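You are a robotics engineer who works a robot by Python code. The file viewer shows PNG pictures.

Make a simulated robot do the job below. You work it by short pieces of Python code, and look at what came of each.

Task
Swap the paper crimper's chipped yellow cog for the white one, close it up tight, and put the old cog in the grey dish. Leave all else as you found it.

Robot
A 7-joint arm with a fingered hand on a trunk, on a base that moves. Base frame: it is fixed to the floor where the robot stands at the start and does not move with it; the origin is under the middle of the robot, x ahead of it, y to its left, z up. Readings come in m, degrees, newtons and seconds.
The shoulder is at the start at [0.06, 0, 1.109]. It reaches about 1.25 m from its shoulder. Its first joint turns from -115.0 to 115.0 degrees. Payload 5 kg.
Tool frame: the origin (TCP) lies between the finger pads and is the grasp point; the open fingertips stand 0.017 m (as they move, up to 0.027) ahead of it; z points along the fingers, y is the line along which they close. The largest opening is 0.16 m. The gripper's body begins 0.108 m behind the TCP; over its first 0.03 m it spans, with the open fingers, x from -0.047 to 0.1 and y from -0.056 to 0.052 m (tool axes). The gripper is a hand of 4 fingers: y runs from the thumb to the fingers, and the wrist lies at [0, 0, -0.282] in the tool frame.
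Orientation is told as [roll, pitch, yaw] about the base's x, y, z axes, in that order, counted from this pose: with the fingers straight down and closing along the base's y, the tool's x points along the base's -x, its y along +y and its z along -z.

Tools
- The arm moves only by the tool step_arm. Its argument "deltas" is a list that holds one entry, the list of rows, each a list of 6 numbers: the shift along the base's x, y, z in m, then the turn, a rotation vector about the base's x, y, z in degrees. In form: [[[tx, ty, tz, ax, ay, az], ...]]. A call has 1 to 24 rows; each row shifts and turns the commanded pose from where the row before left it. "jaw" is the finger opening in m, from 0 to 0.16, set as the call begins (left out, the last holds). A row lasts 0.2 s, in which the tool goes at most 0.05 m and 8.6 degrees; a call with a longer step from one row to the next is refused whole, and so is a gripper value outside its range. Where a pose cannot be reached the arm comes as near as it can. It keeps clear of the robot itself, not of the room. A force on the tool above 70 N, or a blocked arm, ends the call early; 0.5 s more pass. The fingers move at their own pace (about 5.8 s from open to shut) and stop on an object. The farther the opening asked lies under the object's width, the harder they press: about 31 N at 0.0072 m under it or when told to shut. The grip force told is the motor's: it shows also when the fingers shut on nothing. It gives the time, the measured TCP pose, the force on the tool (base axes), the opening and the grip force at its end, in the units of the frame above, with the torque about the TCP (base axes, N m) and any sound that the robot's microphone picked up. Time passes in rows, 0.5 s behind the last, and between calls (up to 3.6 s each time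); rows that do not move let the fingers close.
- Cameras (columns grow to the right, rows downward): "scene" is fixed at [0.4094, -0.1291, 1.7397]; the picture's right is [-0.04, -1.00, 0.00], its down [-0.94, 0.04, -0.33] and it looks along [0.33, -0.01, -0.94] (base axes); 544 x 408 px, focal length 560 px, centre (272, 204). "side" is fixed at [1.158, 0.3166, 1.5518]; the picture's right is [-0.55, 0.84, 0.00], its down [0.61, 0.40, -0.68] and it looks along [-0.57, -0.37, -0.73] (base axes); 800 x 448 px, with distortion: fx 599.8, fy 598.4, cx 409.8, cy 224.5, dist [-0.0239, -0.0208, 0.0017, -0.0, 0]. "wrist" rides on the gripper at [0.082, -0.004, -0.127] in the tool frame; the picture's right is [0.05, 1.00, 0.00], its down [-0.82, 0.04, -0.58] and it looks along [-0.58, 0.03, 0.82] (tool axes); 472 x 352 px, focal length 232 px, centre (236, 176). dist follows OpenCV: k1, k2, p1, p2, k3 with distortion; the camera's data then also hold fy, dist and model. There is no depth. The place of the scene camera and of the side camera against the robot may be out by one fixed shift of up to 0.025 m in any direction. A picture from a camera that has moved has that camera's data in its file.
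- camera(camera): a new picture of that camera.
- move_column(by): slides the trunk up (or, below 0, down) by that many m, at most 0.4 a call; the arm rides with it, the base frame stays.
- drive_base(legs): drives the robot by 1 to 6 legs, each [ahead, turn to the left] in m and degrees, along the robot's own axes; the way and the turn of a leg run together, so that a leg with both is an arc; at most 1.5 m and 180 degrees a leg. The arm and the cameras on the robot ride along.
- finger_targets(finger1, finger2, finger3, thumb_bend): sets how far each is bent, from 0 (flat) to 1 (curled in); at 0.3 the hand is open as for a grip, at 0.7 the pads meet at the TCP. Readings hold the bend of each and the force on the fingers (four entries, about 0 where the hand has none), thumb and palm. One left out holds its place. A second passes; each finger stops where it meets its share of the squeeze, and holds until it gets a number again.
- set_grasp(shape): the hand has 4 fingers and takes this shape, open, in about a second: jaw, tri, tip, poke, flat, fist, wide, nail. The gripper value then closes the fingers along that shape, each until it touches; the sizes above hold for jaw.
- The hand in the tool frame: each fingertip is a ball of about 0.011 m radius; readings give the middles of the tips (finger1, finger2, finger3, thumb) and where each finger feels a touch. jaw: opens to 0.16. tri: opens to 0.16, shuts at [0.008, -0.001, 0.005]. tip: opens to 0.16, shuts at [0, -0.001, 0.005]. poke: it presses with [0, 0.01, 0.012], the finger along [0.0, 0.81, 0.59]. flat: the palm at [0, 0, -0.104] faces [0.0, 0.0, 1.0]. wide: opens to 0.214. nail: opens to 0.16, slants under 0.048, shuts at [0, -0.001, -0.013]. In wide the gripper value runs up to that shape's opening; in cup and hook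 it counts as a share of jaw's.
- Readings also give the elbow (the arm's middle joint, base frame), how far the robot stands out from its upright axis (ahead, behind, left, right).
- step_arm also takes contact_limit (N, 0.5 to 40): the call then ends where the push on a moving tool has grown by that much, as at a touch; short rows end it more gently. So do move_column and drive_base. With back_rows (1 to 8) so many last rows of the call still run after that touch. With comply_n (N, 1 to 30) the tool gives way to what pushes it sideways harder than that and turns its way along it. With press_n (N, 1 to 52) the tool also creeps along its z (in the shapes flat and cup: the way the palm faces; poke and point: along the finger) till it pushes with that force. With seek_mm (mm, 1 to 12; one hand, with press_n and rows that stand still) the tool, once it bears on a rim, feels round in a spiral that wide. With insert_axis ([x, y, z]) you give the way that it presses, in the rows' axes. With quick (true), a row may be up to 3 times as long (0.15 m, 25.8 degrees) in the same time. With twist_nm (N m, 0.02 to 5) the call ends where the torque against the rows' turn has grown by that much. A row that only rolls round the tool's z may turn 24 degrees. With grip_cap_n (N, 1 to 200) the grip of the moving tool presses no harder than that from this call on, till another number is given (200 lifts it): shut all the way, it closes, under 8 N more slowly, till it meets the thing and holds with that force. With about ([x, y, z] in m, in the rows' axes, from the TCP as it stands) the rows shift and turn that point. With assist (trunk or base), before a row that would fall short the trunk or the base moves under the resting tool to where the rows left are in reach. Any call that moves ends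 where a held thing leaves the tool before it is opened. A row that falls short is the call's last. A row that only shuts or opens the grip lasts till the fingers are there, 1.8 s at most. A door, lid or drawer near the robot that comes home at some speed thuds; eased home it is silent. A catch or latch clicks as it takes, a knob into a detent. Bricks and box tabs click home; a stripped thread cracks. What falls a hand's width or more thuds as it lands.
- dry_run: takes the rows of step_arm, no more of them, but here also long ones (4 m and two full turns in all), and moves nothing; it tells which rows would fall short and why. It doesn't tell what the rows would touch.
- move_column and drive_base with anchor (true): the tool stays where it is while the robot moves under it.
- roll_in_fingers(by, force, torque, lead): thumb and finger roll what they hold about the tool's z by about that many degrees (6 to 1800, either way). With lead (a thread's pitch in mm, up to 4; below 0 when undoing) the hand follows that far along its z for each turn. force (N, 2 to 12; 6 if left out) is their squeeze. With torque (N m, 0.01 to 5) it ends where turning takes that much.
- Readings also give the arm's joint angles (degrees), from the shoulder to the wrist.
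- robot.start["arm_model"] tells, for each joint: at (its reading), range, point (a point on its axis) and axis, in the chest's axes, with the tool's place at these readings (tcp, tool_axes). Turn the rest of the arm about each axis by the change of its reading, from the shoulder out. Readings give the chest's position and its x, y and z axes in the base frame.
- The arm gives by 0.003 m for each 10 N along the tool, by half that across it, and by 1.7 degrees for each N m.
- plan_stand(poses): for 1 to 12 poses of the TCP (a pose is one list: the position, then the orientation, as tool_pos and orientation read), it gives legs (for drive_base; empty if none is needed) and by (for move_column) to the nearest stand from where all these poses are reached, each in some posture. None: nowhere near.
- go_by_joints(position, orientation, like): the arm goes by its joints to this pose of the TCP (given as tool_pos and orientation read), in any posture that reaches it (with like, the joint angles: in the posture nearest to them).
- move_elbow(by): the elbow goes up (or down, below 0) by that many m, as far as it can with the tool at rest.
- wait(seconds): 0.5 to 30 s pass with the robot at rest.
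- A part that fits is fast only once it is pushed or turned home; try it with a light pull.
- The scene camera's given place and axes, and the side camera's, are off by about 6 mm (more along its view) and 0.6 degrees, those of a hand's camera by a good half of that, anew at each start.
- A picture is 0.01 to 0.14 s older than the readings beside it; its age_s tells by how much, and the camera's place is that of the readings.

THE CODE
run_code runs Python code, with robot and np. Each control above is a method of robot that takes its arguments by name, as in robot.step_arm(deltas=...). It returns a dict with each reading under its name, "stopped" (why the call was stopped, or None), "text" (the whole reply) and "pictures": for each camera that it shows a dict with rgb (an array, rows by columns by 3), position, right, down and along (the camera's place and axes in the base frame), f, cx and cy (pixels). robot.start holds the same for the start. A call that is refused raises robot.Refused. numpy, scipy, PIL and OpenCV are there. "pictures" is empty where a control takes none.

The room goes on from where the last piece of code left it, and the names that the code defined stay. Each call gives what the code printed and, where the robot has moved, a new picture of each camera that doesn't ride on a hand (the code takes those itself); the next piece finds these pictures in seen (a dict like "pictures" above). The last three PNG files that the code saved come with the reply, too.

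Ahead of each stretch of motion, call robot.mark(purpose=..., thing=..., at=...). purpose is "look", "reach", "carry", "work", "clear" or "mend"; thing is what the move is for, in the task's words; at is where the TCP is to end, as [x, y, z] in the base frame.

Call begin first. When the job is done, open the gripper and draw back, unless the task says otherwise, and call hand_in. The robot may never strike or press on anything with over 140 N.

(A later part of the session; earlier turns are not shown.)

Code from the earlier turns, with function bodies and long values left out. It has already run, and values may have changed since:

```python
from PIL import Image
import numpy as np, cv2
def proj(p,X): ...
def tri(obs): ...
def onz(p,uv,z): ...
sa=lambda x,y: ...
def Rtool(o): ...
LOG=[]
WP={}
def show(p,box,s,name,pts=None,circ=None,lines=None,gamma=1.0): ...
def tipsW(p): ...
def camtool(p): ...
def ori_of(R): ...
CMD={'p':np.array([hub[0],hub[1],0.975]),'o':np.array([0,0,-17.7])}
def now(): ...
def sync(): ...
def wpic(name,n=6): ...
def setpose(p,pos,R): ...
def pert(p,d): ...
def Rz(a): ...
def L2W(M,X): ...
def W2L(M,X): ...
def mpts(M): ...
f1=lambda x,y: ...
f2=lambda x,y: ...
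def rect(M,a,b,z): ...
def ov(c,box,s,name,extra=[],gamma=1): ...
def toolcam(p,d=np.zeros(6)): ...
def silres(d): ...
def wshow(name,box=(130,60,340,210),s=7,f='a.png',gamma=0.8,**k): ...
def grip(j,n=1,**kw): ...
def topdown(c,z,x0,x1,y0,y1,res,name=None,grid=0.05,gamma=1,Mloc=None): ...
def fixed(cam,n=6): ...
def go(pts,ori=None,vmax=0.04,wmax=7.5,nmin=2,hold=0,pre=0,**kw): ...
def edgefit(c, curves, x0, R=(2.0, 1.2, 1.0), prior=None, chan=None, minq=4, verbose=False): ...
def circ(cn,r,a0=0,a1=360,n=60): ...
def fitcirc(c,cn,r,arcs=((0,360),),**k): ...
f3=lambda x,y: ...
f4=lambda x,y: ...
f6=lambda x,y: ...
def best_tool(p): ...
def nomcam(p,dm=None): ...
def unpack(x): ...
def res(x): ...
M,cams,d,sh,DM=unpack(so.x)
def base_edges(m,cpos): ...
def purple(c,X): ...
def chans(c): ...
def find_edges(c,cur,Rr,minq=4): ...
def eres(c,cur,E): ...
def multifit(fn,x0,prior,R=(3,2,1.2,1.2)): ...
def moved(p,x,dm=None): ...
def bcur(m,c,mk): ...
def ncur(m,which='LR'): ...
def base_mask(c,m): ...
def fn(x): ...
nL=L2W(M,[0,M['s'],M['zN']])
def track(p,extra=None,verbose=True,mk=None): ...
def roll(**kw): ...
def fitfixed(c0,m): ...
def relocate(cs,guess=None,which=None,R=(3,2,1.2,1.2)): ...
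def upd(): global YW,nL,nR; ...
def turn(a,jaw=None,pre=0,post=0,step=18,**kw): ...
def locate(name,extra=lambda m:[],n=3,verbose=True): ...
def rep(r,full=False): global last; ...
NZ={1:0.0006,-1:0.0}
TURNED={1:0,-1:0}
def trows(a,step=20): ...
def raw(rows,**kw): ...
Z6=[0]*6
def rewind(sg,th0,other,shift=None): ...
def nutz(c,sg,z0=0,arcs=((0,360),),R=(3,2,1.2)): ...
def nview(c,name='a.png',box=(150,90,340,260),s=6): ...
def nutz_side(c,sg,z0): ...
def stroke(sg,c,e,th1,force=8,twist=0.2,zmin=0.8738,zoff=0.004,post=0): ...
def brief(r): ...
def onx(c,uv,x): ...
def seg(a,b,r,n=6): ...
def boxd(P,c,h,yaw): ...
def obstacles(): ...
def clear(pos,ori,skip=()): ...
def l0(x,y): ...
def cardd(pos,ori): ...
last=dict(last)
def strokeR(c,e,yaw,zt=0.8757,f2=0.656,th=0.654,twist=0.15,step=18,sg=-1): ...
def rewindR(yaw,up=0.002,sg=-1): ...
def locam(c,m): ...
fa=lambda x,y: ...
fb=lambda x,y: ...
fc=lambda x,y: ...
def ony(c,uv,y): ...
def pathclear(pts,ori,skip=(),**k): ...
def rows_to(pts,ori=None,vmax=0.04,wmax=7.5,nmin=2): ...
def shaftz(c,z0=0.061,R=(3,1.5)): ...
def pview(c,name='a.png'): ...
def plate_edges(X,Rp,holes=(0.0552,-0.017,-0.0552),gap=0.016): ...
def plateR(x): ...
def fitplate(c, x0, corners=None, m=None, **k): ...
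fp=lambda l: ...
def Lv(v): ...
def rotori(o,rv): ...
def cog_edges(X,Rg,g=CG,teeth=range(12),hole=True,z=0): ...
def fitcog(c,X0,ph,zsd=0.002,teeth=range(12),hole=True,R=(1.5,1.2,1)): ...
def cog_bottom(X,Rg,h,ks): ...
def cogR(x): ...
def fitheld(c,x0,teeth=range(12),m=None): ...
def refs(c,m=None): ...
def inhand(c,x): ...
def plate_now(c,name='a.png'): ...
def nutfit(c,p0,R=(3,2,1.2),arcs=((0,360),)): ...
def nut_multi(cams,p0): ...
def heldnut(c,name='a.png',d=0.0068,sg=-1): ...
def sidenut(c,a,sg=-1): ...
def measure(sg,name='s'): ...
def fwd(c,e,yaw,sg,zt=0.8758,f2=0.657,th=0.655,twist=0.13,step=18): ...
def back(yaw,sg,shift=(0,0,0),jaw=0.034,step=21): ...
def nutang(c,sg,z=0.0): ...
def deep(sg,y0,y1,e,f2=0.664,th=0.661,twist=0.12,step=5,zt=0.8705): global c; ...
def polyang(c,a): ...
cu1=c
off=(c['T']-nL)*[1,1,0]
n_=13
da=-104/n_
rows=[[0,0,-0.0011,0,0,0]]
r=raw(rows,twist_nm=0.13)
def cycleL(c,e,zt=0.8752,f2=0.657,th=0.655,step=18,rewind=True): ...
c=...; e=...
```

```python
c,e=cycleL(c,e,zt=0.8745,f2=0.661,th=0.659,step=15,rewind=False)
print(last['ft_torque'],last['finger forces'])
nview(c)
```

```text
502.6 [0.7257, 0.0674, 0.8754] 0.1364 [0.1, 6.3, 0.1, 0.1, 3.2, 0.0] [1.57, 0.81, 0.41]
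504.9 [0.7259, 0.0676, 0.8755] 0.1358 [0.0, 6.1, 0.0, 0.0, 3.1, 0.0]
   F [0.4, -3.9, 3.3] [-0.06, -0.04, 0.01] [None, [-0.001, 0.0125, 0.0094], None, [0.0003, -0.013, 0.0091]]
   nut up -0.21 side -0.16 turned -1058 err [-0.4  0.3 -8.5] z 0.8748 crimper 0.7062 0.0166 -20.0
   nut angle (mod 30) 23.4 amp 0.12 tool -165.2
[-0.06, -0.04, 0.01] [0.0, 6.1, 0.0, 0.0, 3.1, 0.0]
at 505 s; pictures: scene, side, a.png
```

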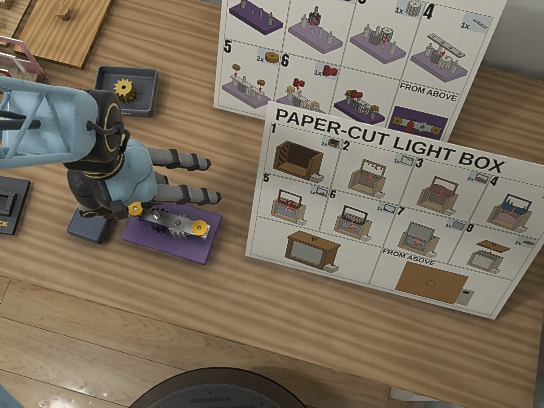

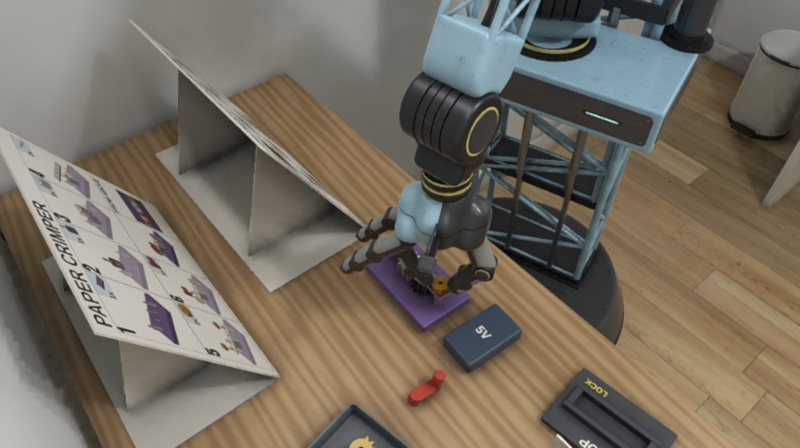

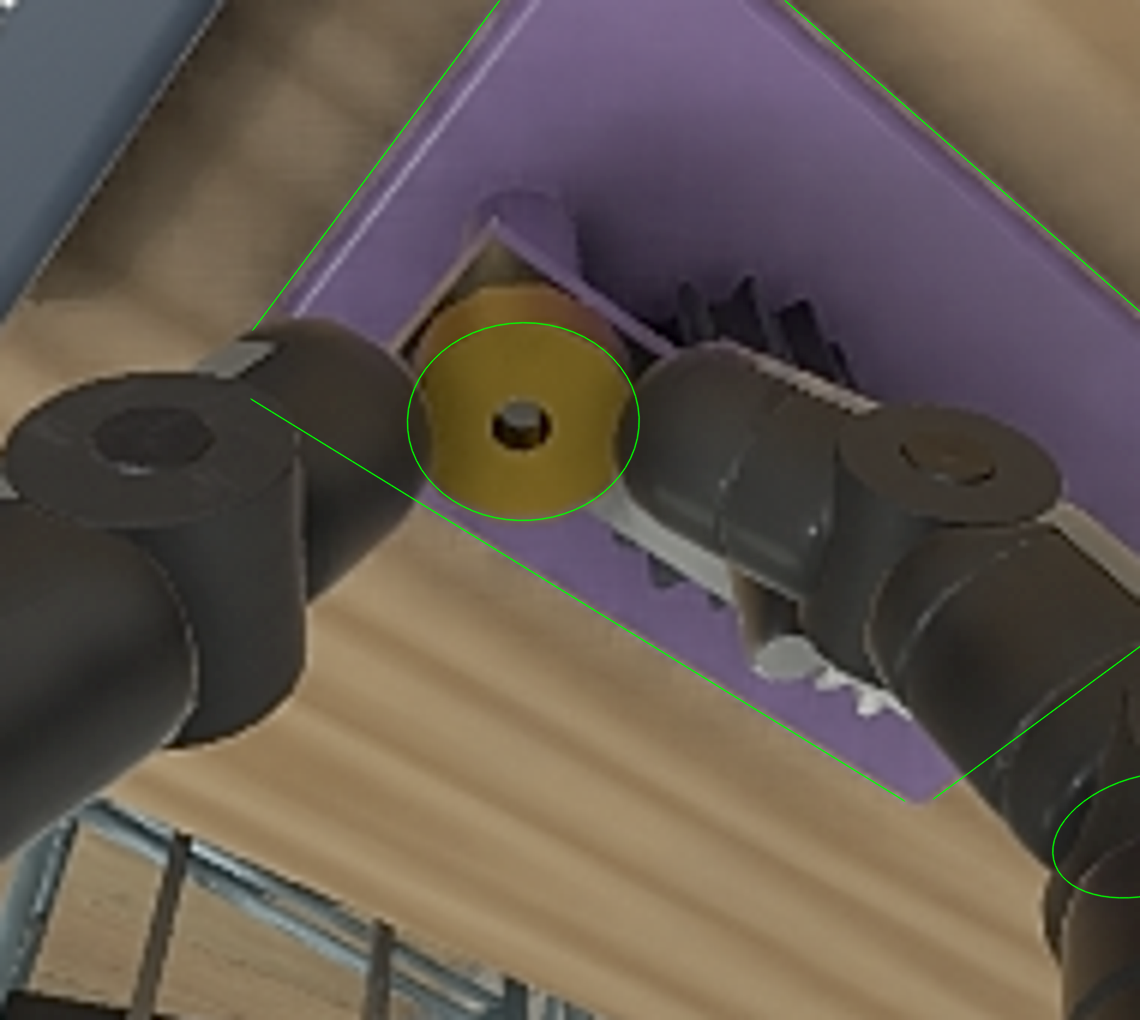

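```python
c,e=back(-59,1,(0,0,0),jaw=0.033)
c,e=cycleL(c,e,zt=0.8745,f2=0.661,th=0.661,step=12,rewind=False)
print(last['ft_torque'],last['finger forces'])
nview(c)
```

```text
507.3 [0.7256, 0.068, 0.8736] 0.0329 [0.0, 0.1, 0.1, 0.1, 0.0, 0.0]
   nut up -0.62 side -2.18 turned -1058 err [-0.7 -1.1 -7.1] z 0.8734 crimper 0.7058 0.0167 -20.0
507.7 [0.7259, 0.0692, 0.8757] 0.0329 [0.1, 0.0, 0.0, 0.0, 0.0, 0.0]
508.8 [0.7257, 0.0676, 0.8759] 0.1344 [0.0, 7.8, 0.0, 0.1, 10.7, 0.0] [-1.29, -0.6, 1.52]
511.3 [0.7255, 0.0682, 0.8781] 0.1296 [0.0, 5.2, 0.0, 0.0, 10.8, 0.1]
   F [-1.6, 2.5, 10.3] [0.11, 0.05, 0.02] [None, [0.0001, 0.0128, 0.0119], None, [-0.0001, -0.0128, 0.0125]]
   nut up -0.64 side -0.74 turned -1164 err [ -0.2  -0.2 -11.1] z 0.8774 crimper 0.7062 0.0167 -20.0
   nut angle (mod 30) 20.2 amp 0.15 tool -164.8
[0.11, 0.05, 0.02] [0.0, 5.2, 0.0, 0.0, 10.8, 0.1]
at 511 s; pictures: scene, side, a.png
```

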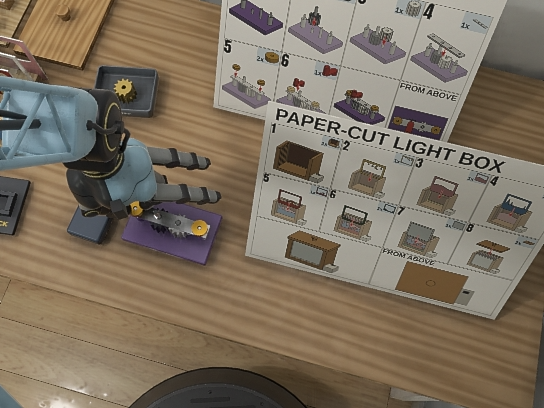

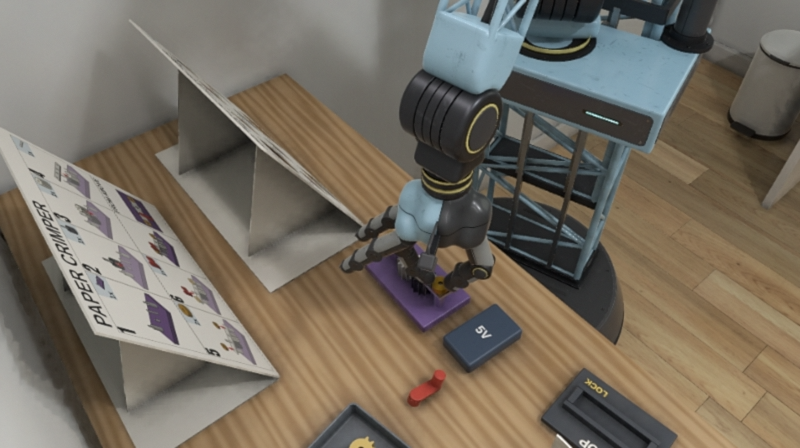

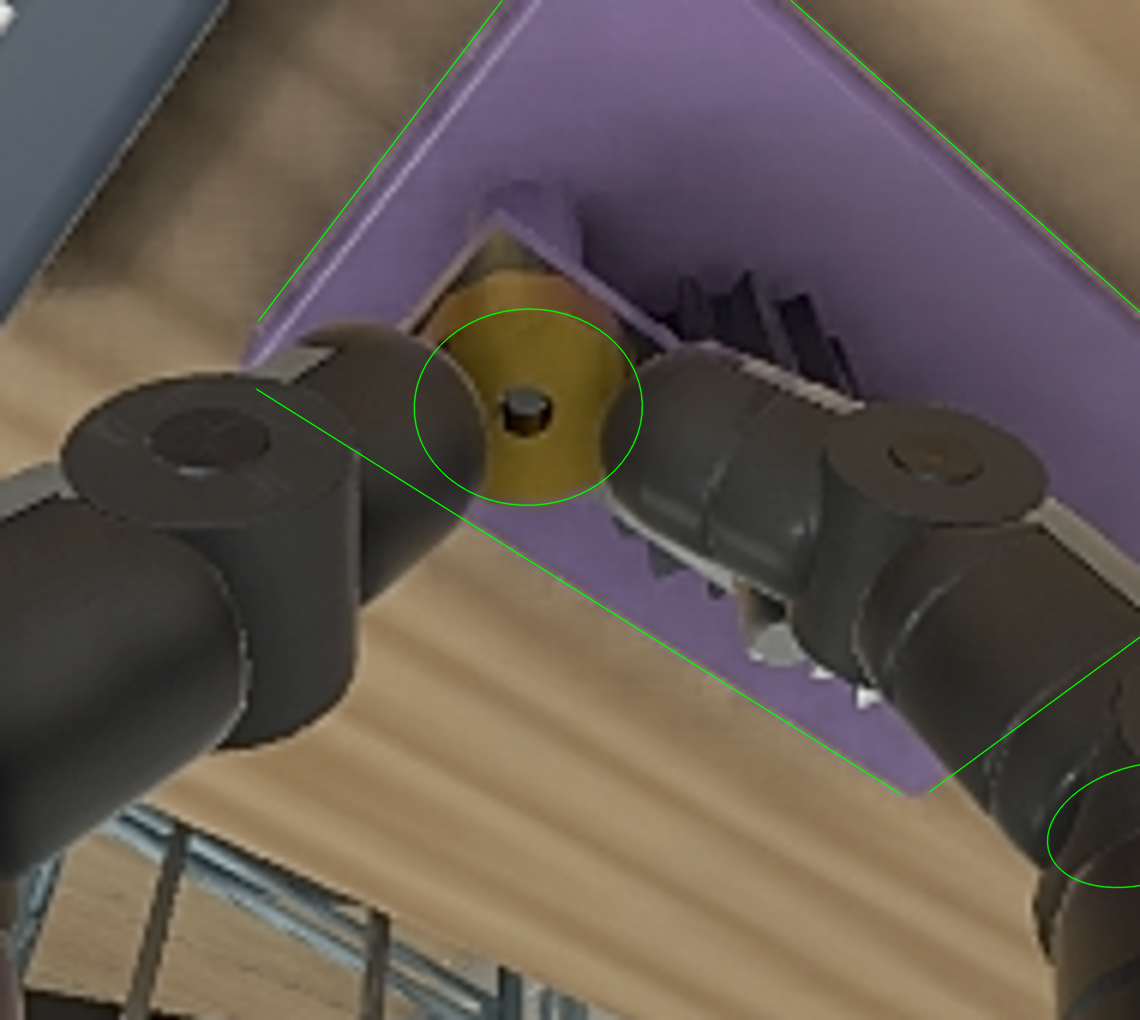

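```python
rows=[Z6,Z6,Z6,[0,0,0.0005,0,0,8],[0,0,0,0,0,18]]+[[0,0,-0.0047/7,0,0,59/7]]*7
r=raw(rows,jaw=0.034,grip_cap_n=24,twist_nm=0.12)
c,e=measure(1);nutang(c,1);nview(c);print(r['stopped'],r['contact_force'],CMD)
```

```text
515.1 [0.7252, 0.068, 0.8721] 0.0335 [0.0, 0.0, 0.0, 0.0, 0.0, 0.0]
   nut up -0.12 side 0.42 turned -1164 err [-0.5  0.7 -4.1] z 0.8704 crimper 0.7062 0.0167 -19.7
   nut angle (mod 30) 21.5 amp 0.16 tool -79.9
None [0.3, 0.3, 0.9] {'p': array([0.7253, 0.0679, 0.8704]), 'o': array([  0.,   0., -80.])}
at 515 s; pictures: scene, side, a.png
```

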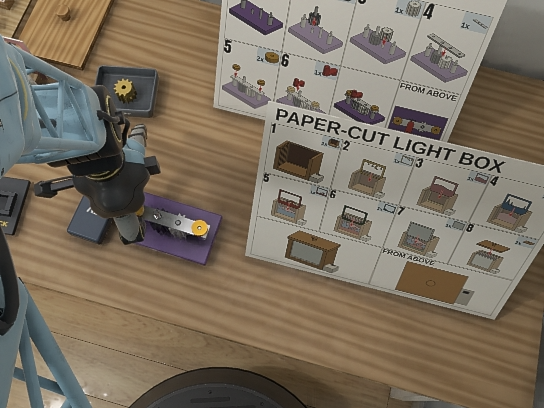

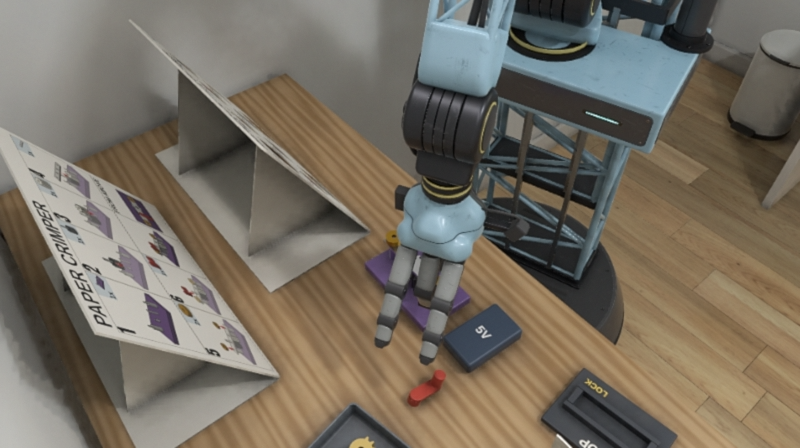

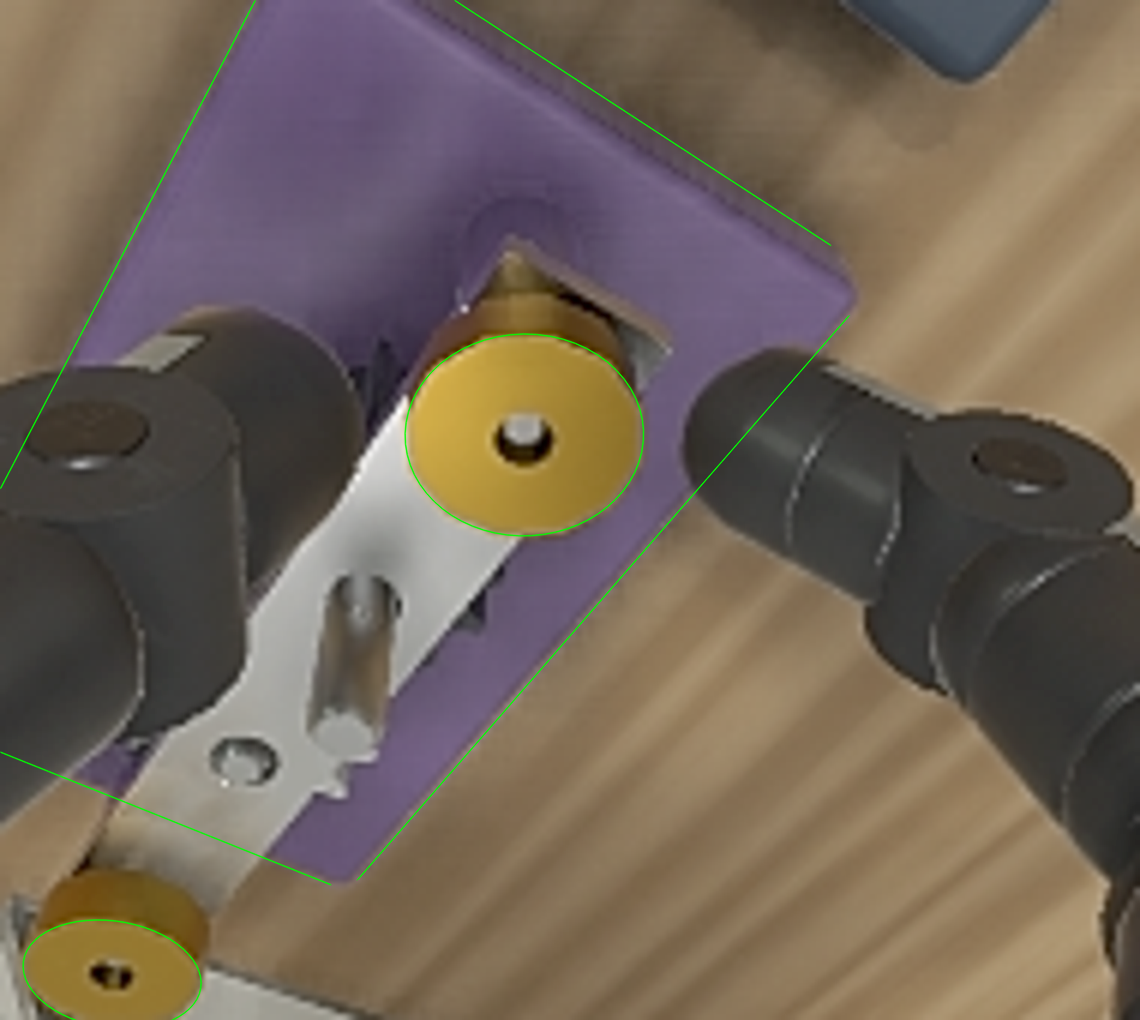

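```python
r=rep(robot.finger_targets(finger2=0.668,thumb_bend=0.660));ff=r['finger forces'];assert min(ff[1],ff[4])>4
def part(sg,y1,twist,step=4):
    global c,e
    ya=CMD['o'][2];r=raw(trows(y1-ya,step=step),twist_nm=twist);TURNED[sg]+=CMD['o'][2]-ya
    print('   F',r['contact_force'],r['ft_torque'],r.get('touch'),r['orientation'],r['stopped'],[l for l in r['text'].split('\n') if 'heard' in l])
    c,e=measure(sg);nutang(c,sg);return r
r=part(1,-120,0.14);nview(c)
```

```text
516.3 [0.7234, 0.0677, 0.8708] 0.1348 [0.0, 9.2, 0.0, 0.0, 12.9, 0.0] [-1.14, -0.07, 0.5]
519.2 [0.7246, 0.0688, 0.8709] 0.1346 [0.1, 9.7, 0.0, 0.0, 13.1, 0.0]
   F [-2.6, 1.0, 0.0] [0.01, -0.04, 0.08] [None, [-0.0008, 0.0141, 0.0064], None, [0.0024, -0.0111, 0.0051]] [0.1, -0.1, -119.8] None []
   nut up -0.54 side -0.4 turned -1204 err [ 1.2 -0.3 -4. ] z 0.8703 crimper 0.7065 0.0166 -20.3
   nut angle (mod 30) 15.3 amp 0.2 tool -119.7
at 519 s; pictures: scene, side, a.png
```

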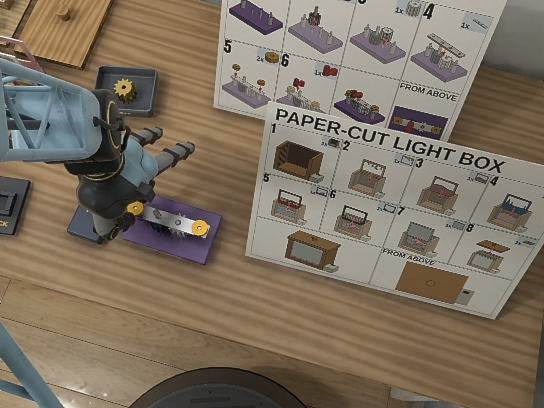

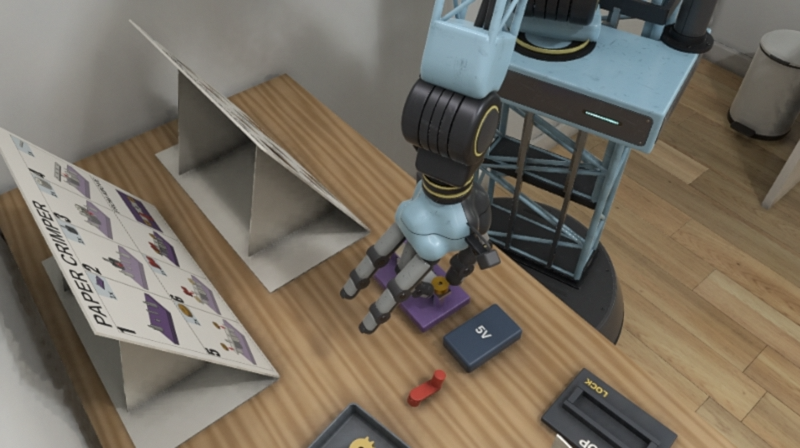

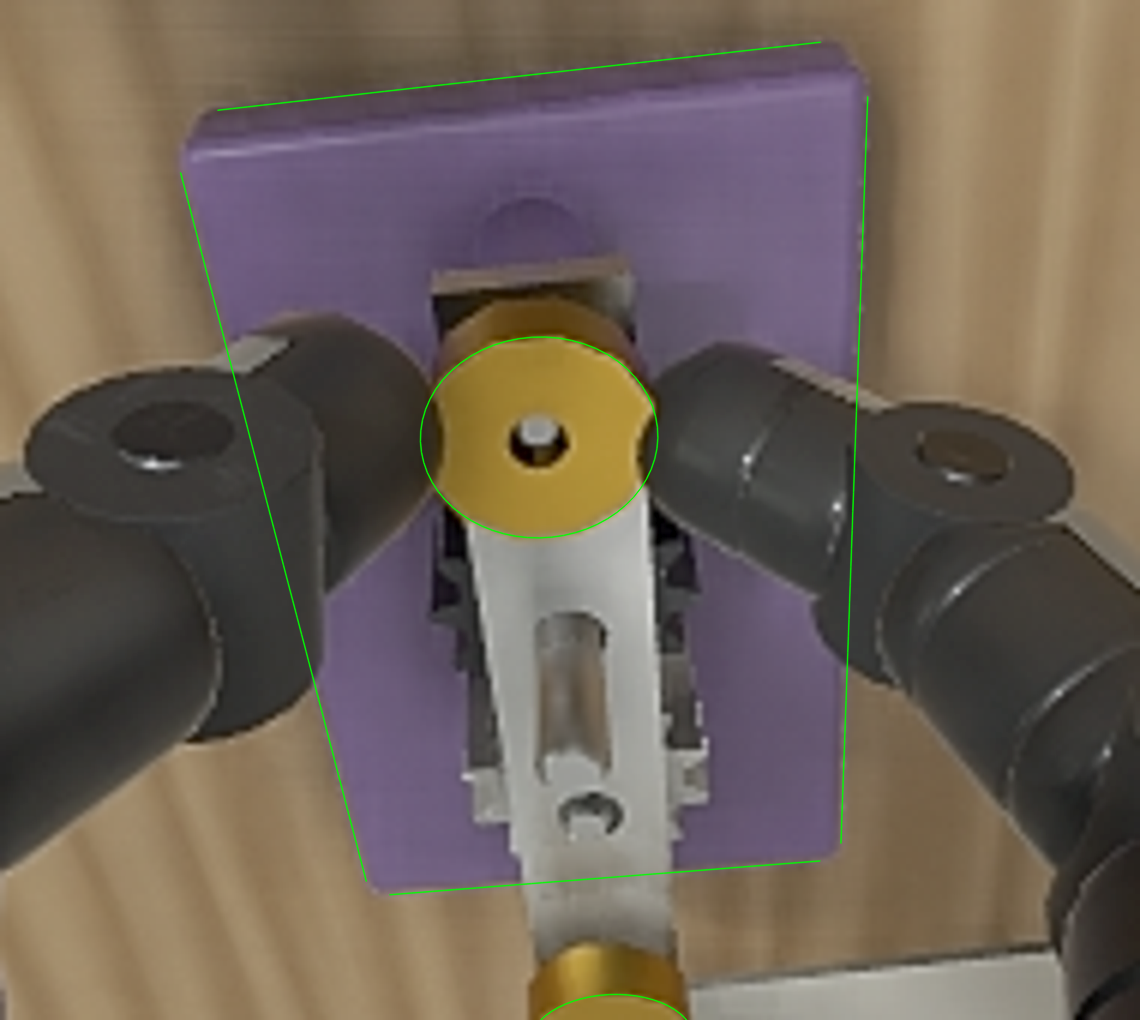

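```python
r=part(1,-143,0.11,step=3.5);nview(c)
```

```text
521.3 [0.7242, 0.0688, 0.8703] 0.1339 [0.0, 8.4, 0.0, 0.0, 12.3, 0.1]
   F [-3.1, 2.6, -0.6] [-0.01, 0.01, 0.09] [None, [0.0004, 0.0149, 0.0071], None, [-0.0005, -0.0113, 0.003]] [0.1, -0.3, -143.0] None []
   nut up -0.68 side -0.21 turned -1227 err [ 2.2 -1.  -3.6] z 0.8699 crimper 0.7065 0.0168 -20.5
   nut angle (mod 30) 9.2 amp 0.18 tool -143.0
at 521 s; pictures: scene, side, a.png
```

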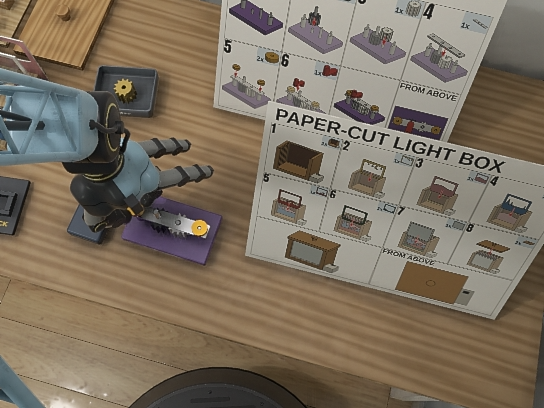

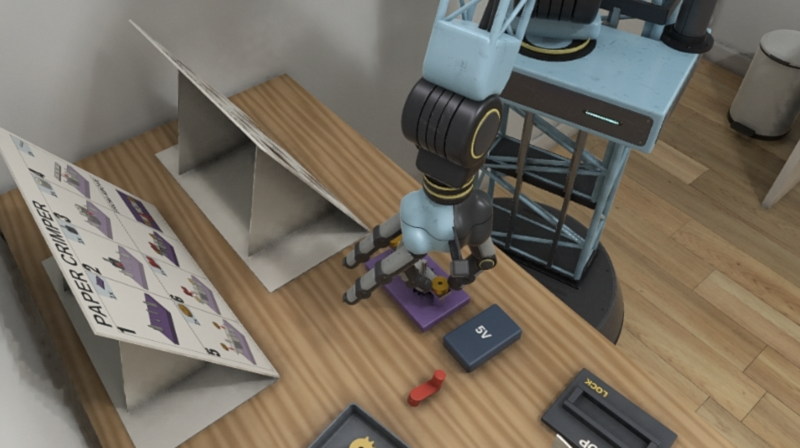

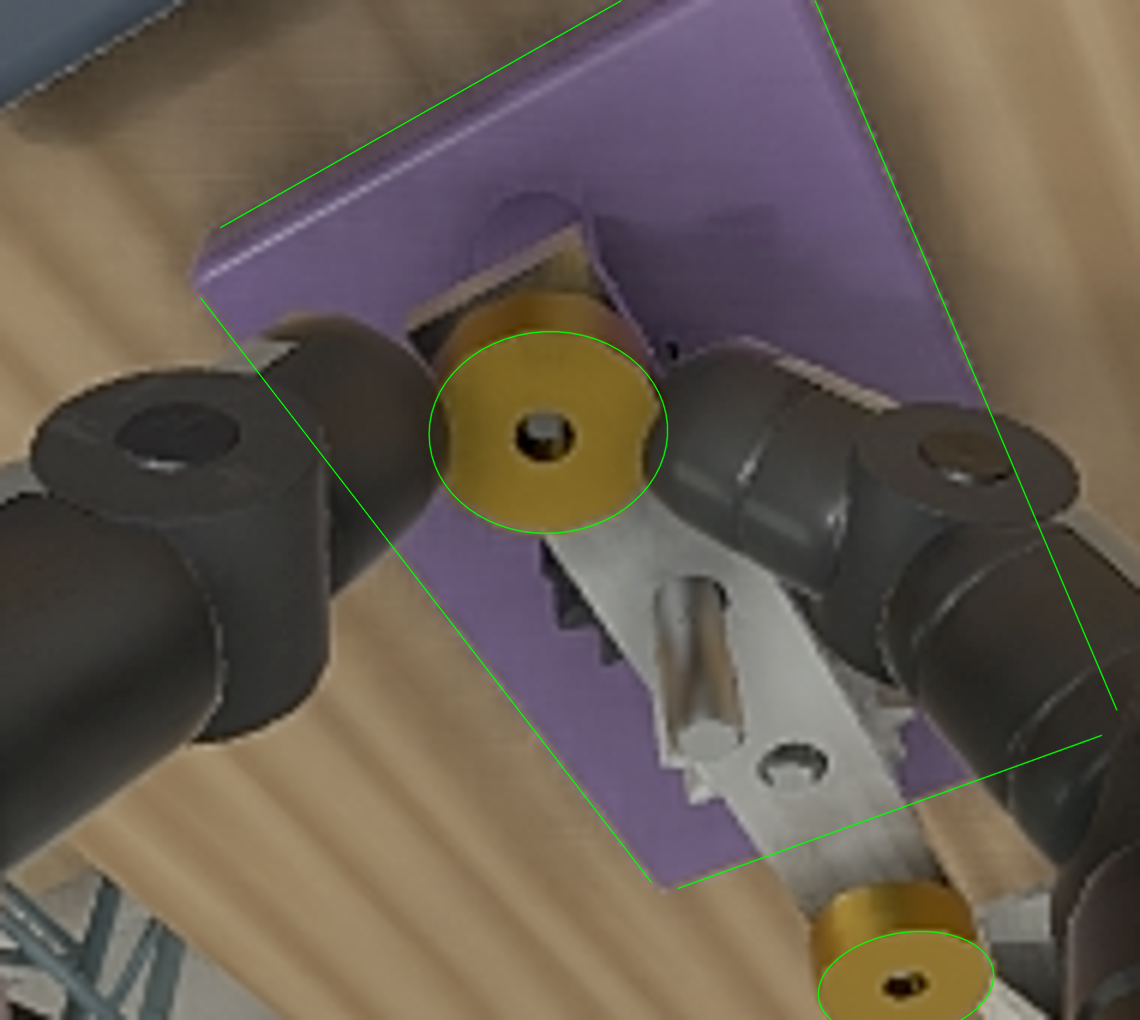

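```python
r,e=deep(1,-82,-110,e*0.6,f2=0.669,th=0.660,twist=0.2,step=3,zt=0.8695);nview(c)
```

```text
523.3 [0.7263, 0.0688, 0.8717] 0.0351 [0.0, 0.0, 0.1, 0.1, 0.1, 0.0]
   nut up -0.64 side -0.49 turned -1227 err [-0.4  0.1 -3.8] z 0.8702 crimper 0.7065 0.0166 -20.2
   nut angle (mod 30) 9.4 amp 0.23 tool -82.0
524.5 [0.725, 0.0679, 0.8726] 0.1346 [0.0, 8.8, 0.0, 0.0, 12.6, 0.1] [-2.02, -0.05, 1.32]
528.4 [0.726, 0.0668, 0.8701] 0.1366 [0.0, 7.3, 0.0, 0.0, 10.1, 0.0]
   F [-3.0, 0.4, 0.0] [0.07, 0.01, 0.05] [None, [0.0018, 0.0134, 0.0068], None, [0.0002, -0.0129, 0.0044]] [0.0, -0.1, -109.9] None []
   nut up 0.01 side -0.51 turned -1255 err [ 0.1  1.5 -4. ] z 0.8703 crimper 0.7065 0.0166 -20.2
   nut angle (mod 30) 2.1 amp 0.15 tool -109.9
at 528 s; pictures: scene, side, a.png
```

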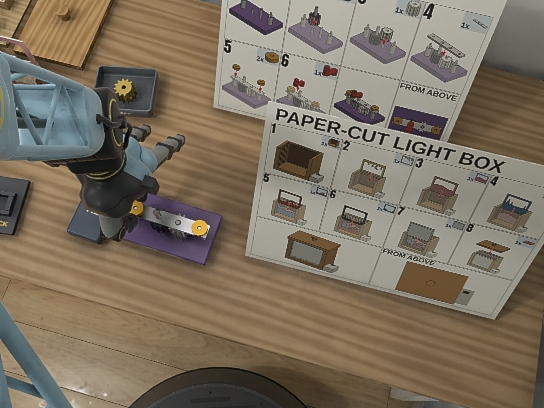

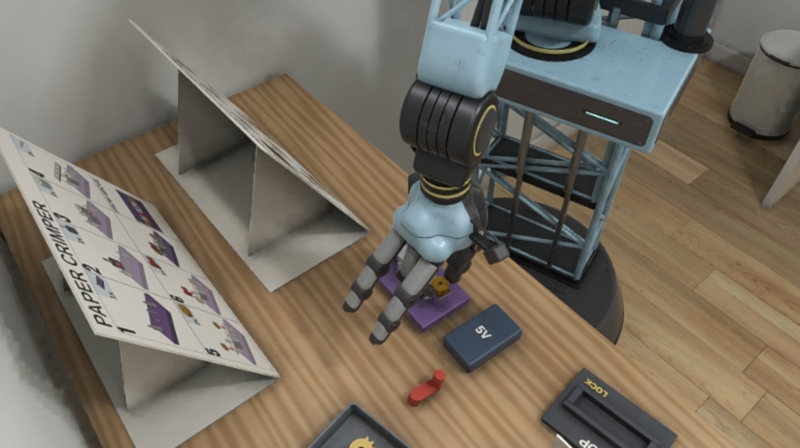

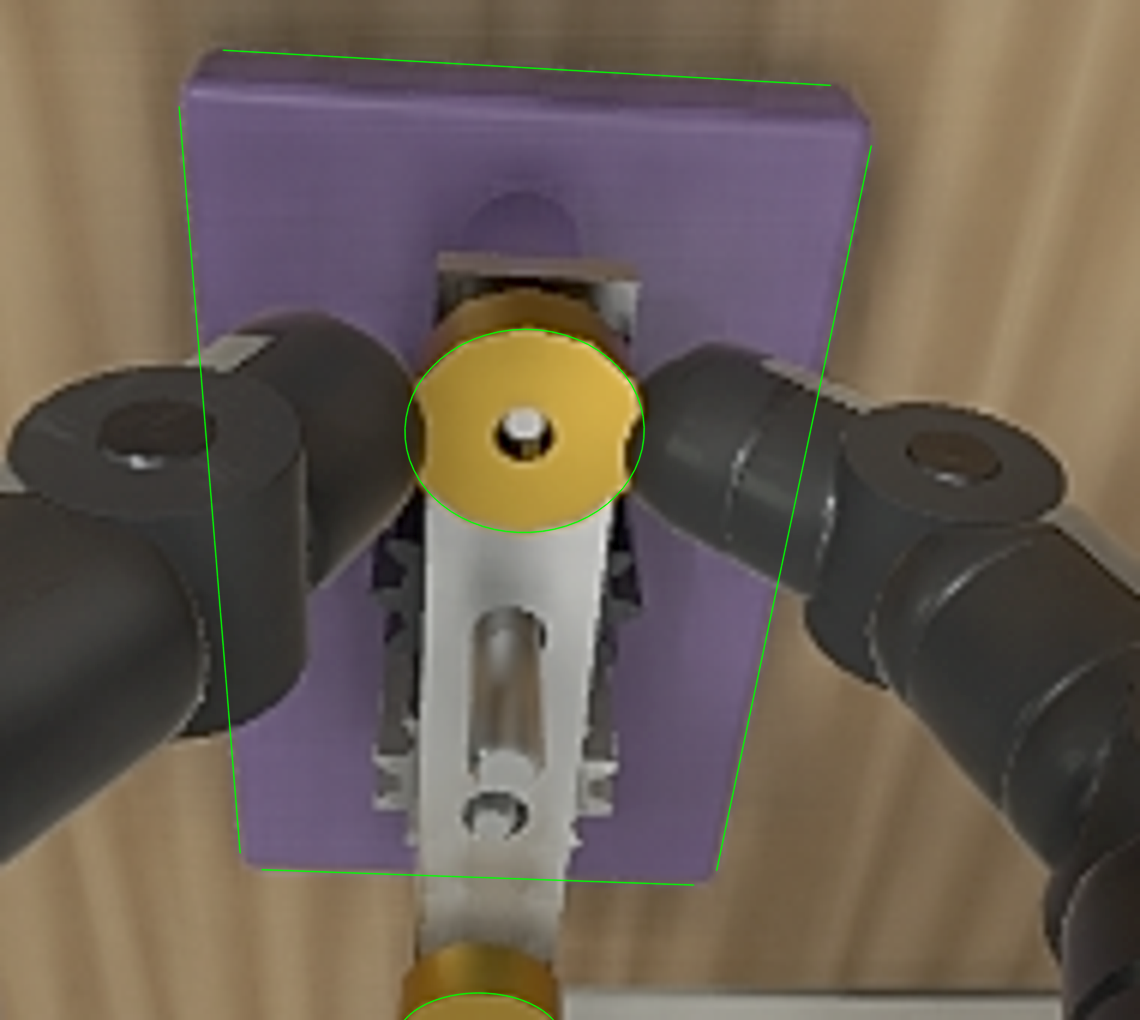

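```python
rows=np.array(trows(-91-CMD['o'][2],step=8));rows[:,:3]=np.r_[0.0,0.001,-0.0008]/len(rows)
r=raw([Z6,Z6]+rows.tolist(),jaw=0.033,grip_cap_n=24,twist_nm=0.12)
c,e=measure(1);nutang(c,1)
if np.linalg.norm(e[:2])>0.0013:
    raw([list(0.55*e[:2])+[0,0,0,0]]);c,e=measure(1)
r=raw([Z6,Z6,Z6],jaw=0.0,grip_cap_n=19);print(r.get('touch'),r['ft_torque'])
r=part(1,-103,0.19,step=3);nview(c)
```

```text
530.9 [0.7275, 0.0673, 0.8686] 0.032 [0.0, 0.0, 0.1, 0.0, 0.0, 0.0]
   nut up 0.03 side 3.44 turned -1255 err [-0.6  0.5 -2. ] z 0.8684 crimper 0.7064 0.0166 -20.3
   nut angle (mod 30) 4.1 amp 0.18 tool -91.2
533.4 [0.7274, 0.0675, 0.8685] 0.0198 [0.0, 15.2, 0.0, 0.0, 18.6, 0.1] [-0.9, -0.24, -0.13]
[None, [-0.0005, 0.0112, 0.0061], None, [0.0006, -0.0132, 0.0047]] [-0.01, -0.01, -0.02]
535.0 [0.7274, 0.0674, 0.8681] 0.0199 [0.1, 17.4, 0.0, 0.0, 18.2, 0.0] stopped in row 5: the torque grew by the amount asked; the commanded pose is now the measured one
   F [-0.7, 0.4, -0.6] [0.01, -0.02, 0.17] [None, [-0.0011, 0.0128, 0.0056], None, [0.0011, -0.013, 0.0038]] [0.1, -0.2, -101.2] stopped in row 5: the torque grew by the amount asked; the commanded pose is now the measured one []
   nut up -0.0 side -0.34 turned -1265 err [-0.3  0.4 -1.7] z 0.868 crimper 0.7068 0.0165 -20.5
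   nut angle (mod 30) 0.7 amp 0.14 tool -101.1
at 535 s; pictures: scene, side, a.png
```

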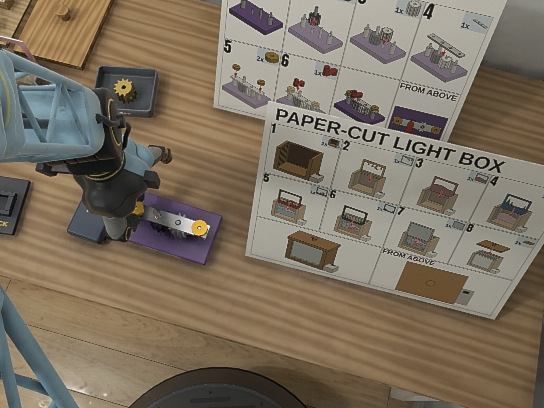

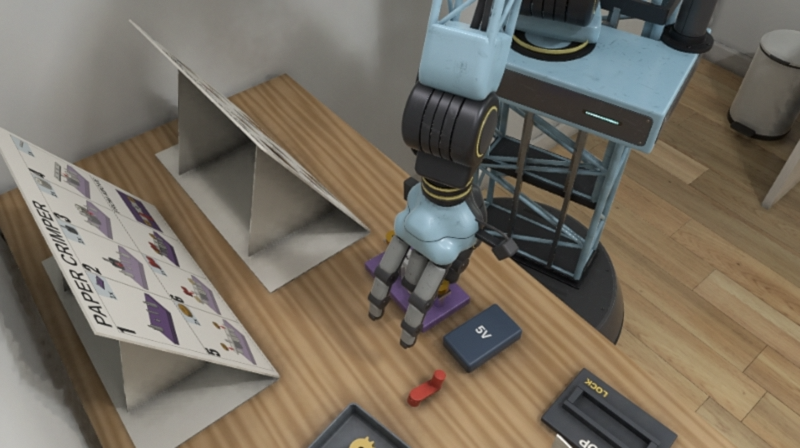

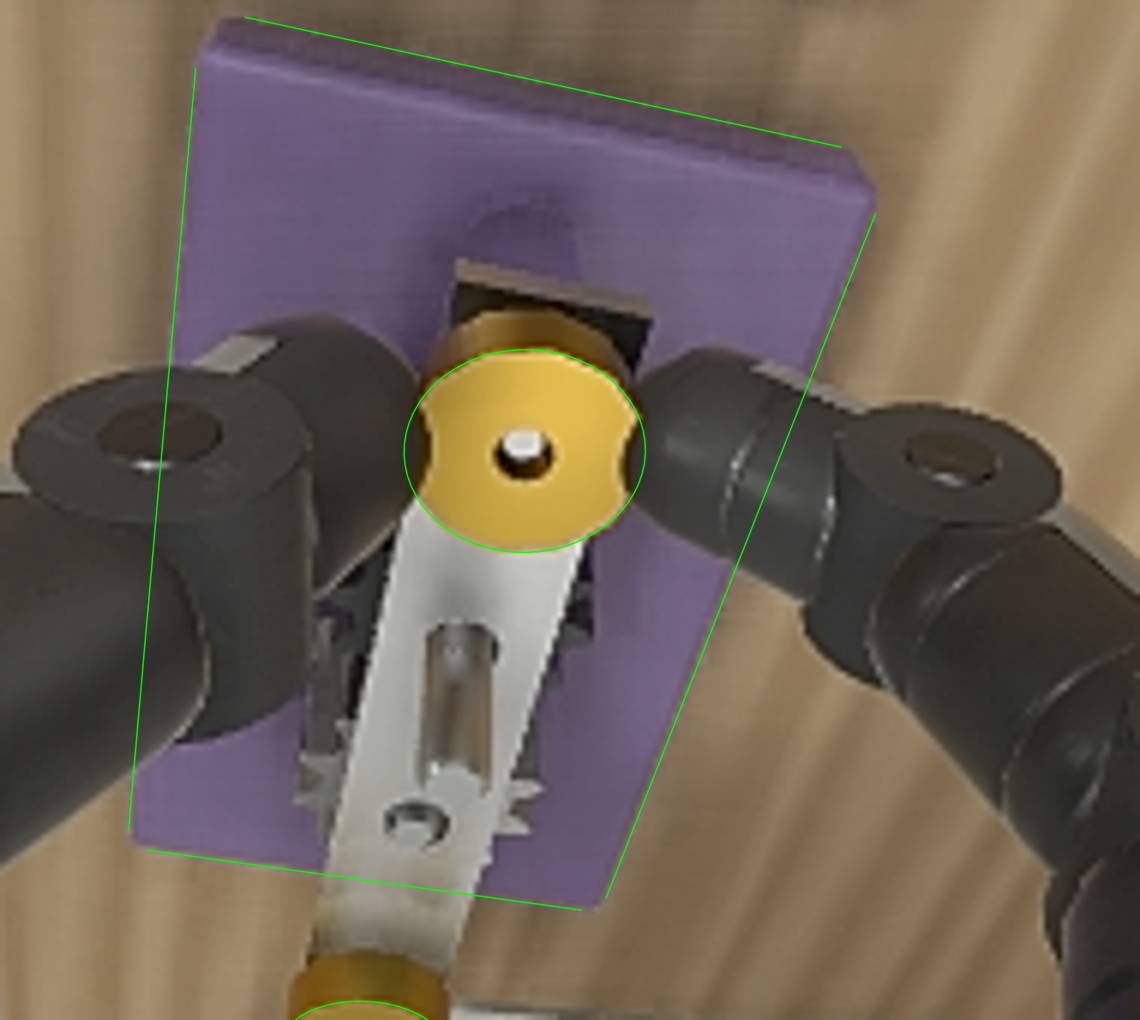

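```python
ims=[]
for k in ['c2','c3','c4','c5','c7','c8']:
    p=WP[k];print(k,p['tcp'],p['ori'],p['tips'][1],p['tips'][3])
    ims.append(np.array(Image.fromarray(p['rgb']).crop((185,85,295,195)).resize((550,550),Image.BICUBIC)))
Image.fromarray(np.vstack([np.hstack(ims[:3]),np.hstack(ims[3:])])).save('a.png')
ims=[]
for cc in [fixed('scene',6),fixed('side',6),cu1]:
    u=proj(cc,np.array([0.846,0.123,0.82])).astype(int)
    ims.append(np.array(Image.fromarray(cc['rgb']).crop((u[0]-32,u[1]-32,u[0]+32,u[1]+32)).resize((576,576),Image.BICUBIC)))
Image.fromarray(np.hstack(ims)).save('b.png')
for r_ in LOG:
    if r_['time_s']<21: print(r_['time_s'],r_['tool_pos'],r_['orientation'],r_['gripper_width'],r_['finger forces'],r_.get('touch'),r_['contact_force'],r_['stopped'])
```

```text
c2 [0.7068 0.0342 0.9199] [ -0.2   0.1 -17.5] [0.0007 0.0232 0.0048] [-0.0012 -0.0286  0.0025]
c3 [0.7069 0.032  0.8836] [ -0.3  -0.3 -18.5] [-0.0008  0.0238  0.0057] [-0.0004 -0.0253  0.0037]
c4 [0.7081 0.0326 0.8831] [ -0.3  -0.4 -18.5] [-0.0005  0.0168  0.0047] [ 0.0005 -0.0174  0.0048]
c5 [0.7095 0.0332 0.889 ] [ -0.3  -0.4 -18.5] [-0.0004  0.0172  0.0066] [ 0.0005 -0.0174  0.0048]
c7 [0.8629 0.1165 0.8205] [  0.  -11.  -18.9] [0.0009 0.0181 0.0062] [-0.0007 -0.0172  0.0033]
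c8 [0.8604 0.1165 0.8204] [  0.1 -11.  -18.9] [-0.0002  0.0278  0.0065] [-0.0003 -0.0301  0.0039]
0.9 [0.5359, 0.3481, 0.9914] [0.1, 0.0, 0.0] 0.1598 [0.0, 0.1, 0.1, 0.1, 0.0, 0.1] None [-0.3, -0.8, 0.3] None
3.6 [0.7115, 0.0323, 0.9744] [-0.2, 0.1, -17.5] 0.0415 [0.1, 0.0, 0.0, 0.0, 0.1, 0.0] None [0.3, 0.0, 0.3] None
4.6 [0.7068, 0.0342, 0.9199] [-0.2, 0.1, -17.5] 0.0316 [0.0, 0.0, 0.0, 0.1, 0.1, 0.1] None [0.2, -0.9, 0.2] None
6.8 [0.7069, 0.032, 0.8836] [-0.3, -0.3, -18.5] 0.0268 [0.1, 0.0, 0.1, 0.0, 0.0, 0.0] None [0.5, 0.1, -0.5] None
8.9 [0.7081, 0.0326, 0.8831] [-0.3, -0.4, -18.5] 0.0155 [0.0, 13.9, 0.0, 0.0, 13.7, 0.0] [None, [-0.0016, 0.0105, 0.0057], None, [-0.0006, -0.0077, 0.0032]] [0.1, -1.2, 0.7] None
10.7 [0.7095, 0.0332, 0.889] [-0.3, -0.4, -18.5] 0.0145 [0.0, 13.4, 0.0, 0.1, 13.5, 0.1] [None, [-0.0004, 0.0091, 0.005], None, [-0.0006, -0.0088, 0.0036]] [0.7, -0.3, 0.1] None
12.4 [0.7086, 0.0326, 0.9217] [-0.4, 0.1, -18.4] 0.0145 [0.1, 13.5, 0.1, 0.0, 13.5, 0.1] [None, [-0.0014, 0.0099, 0.0052], None, [-0.002, -0.0096, 0.0038]] [0.5, 0.1, 0.0] None
14.7 [0.8604, 0.1172, 0.8371] [0.1, -11.0, -18.9] 0.0145 [0.1, 13.5, 0.0, 0.0, 13.5, 0.1] [None, [-0.0003, 0.0089, 0.0053], None, [-0.0019, -0.0097, 0.0038]] [-0.6, 0.3, 0.4] None
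17.9 [0.8629, 0.1165, 0.8205] [0.0, -11.0, -18.9] 0.0137 [0.1, 14.3, 0.1, 0.1, 15.3, 0.0] [None, [-0.0013, 0.0098, 0.0052], None, [-0.0003, -0.0077, 0.0055]] [-0.1, -0.1, 1.3] stopped in row 13: the force on the tool changed by as much as was asked; the commanded pose now lies on the row's line, as far along as the tool got
20.2 [0.8604, 0.1165, 0.8204] [0.1, -11.0, -18.9] 0.0347 [0.0, 0.1, 0.1, 0.0, 0.3, 0.0] None [-0.1, 0.5, 0.3] None
at 535 s; pictures: a.png, b.png
```

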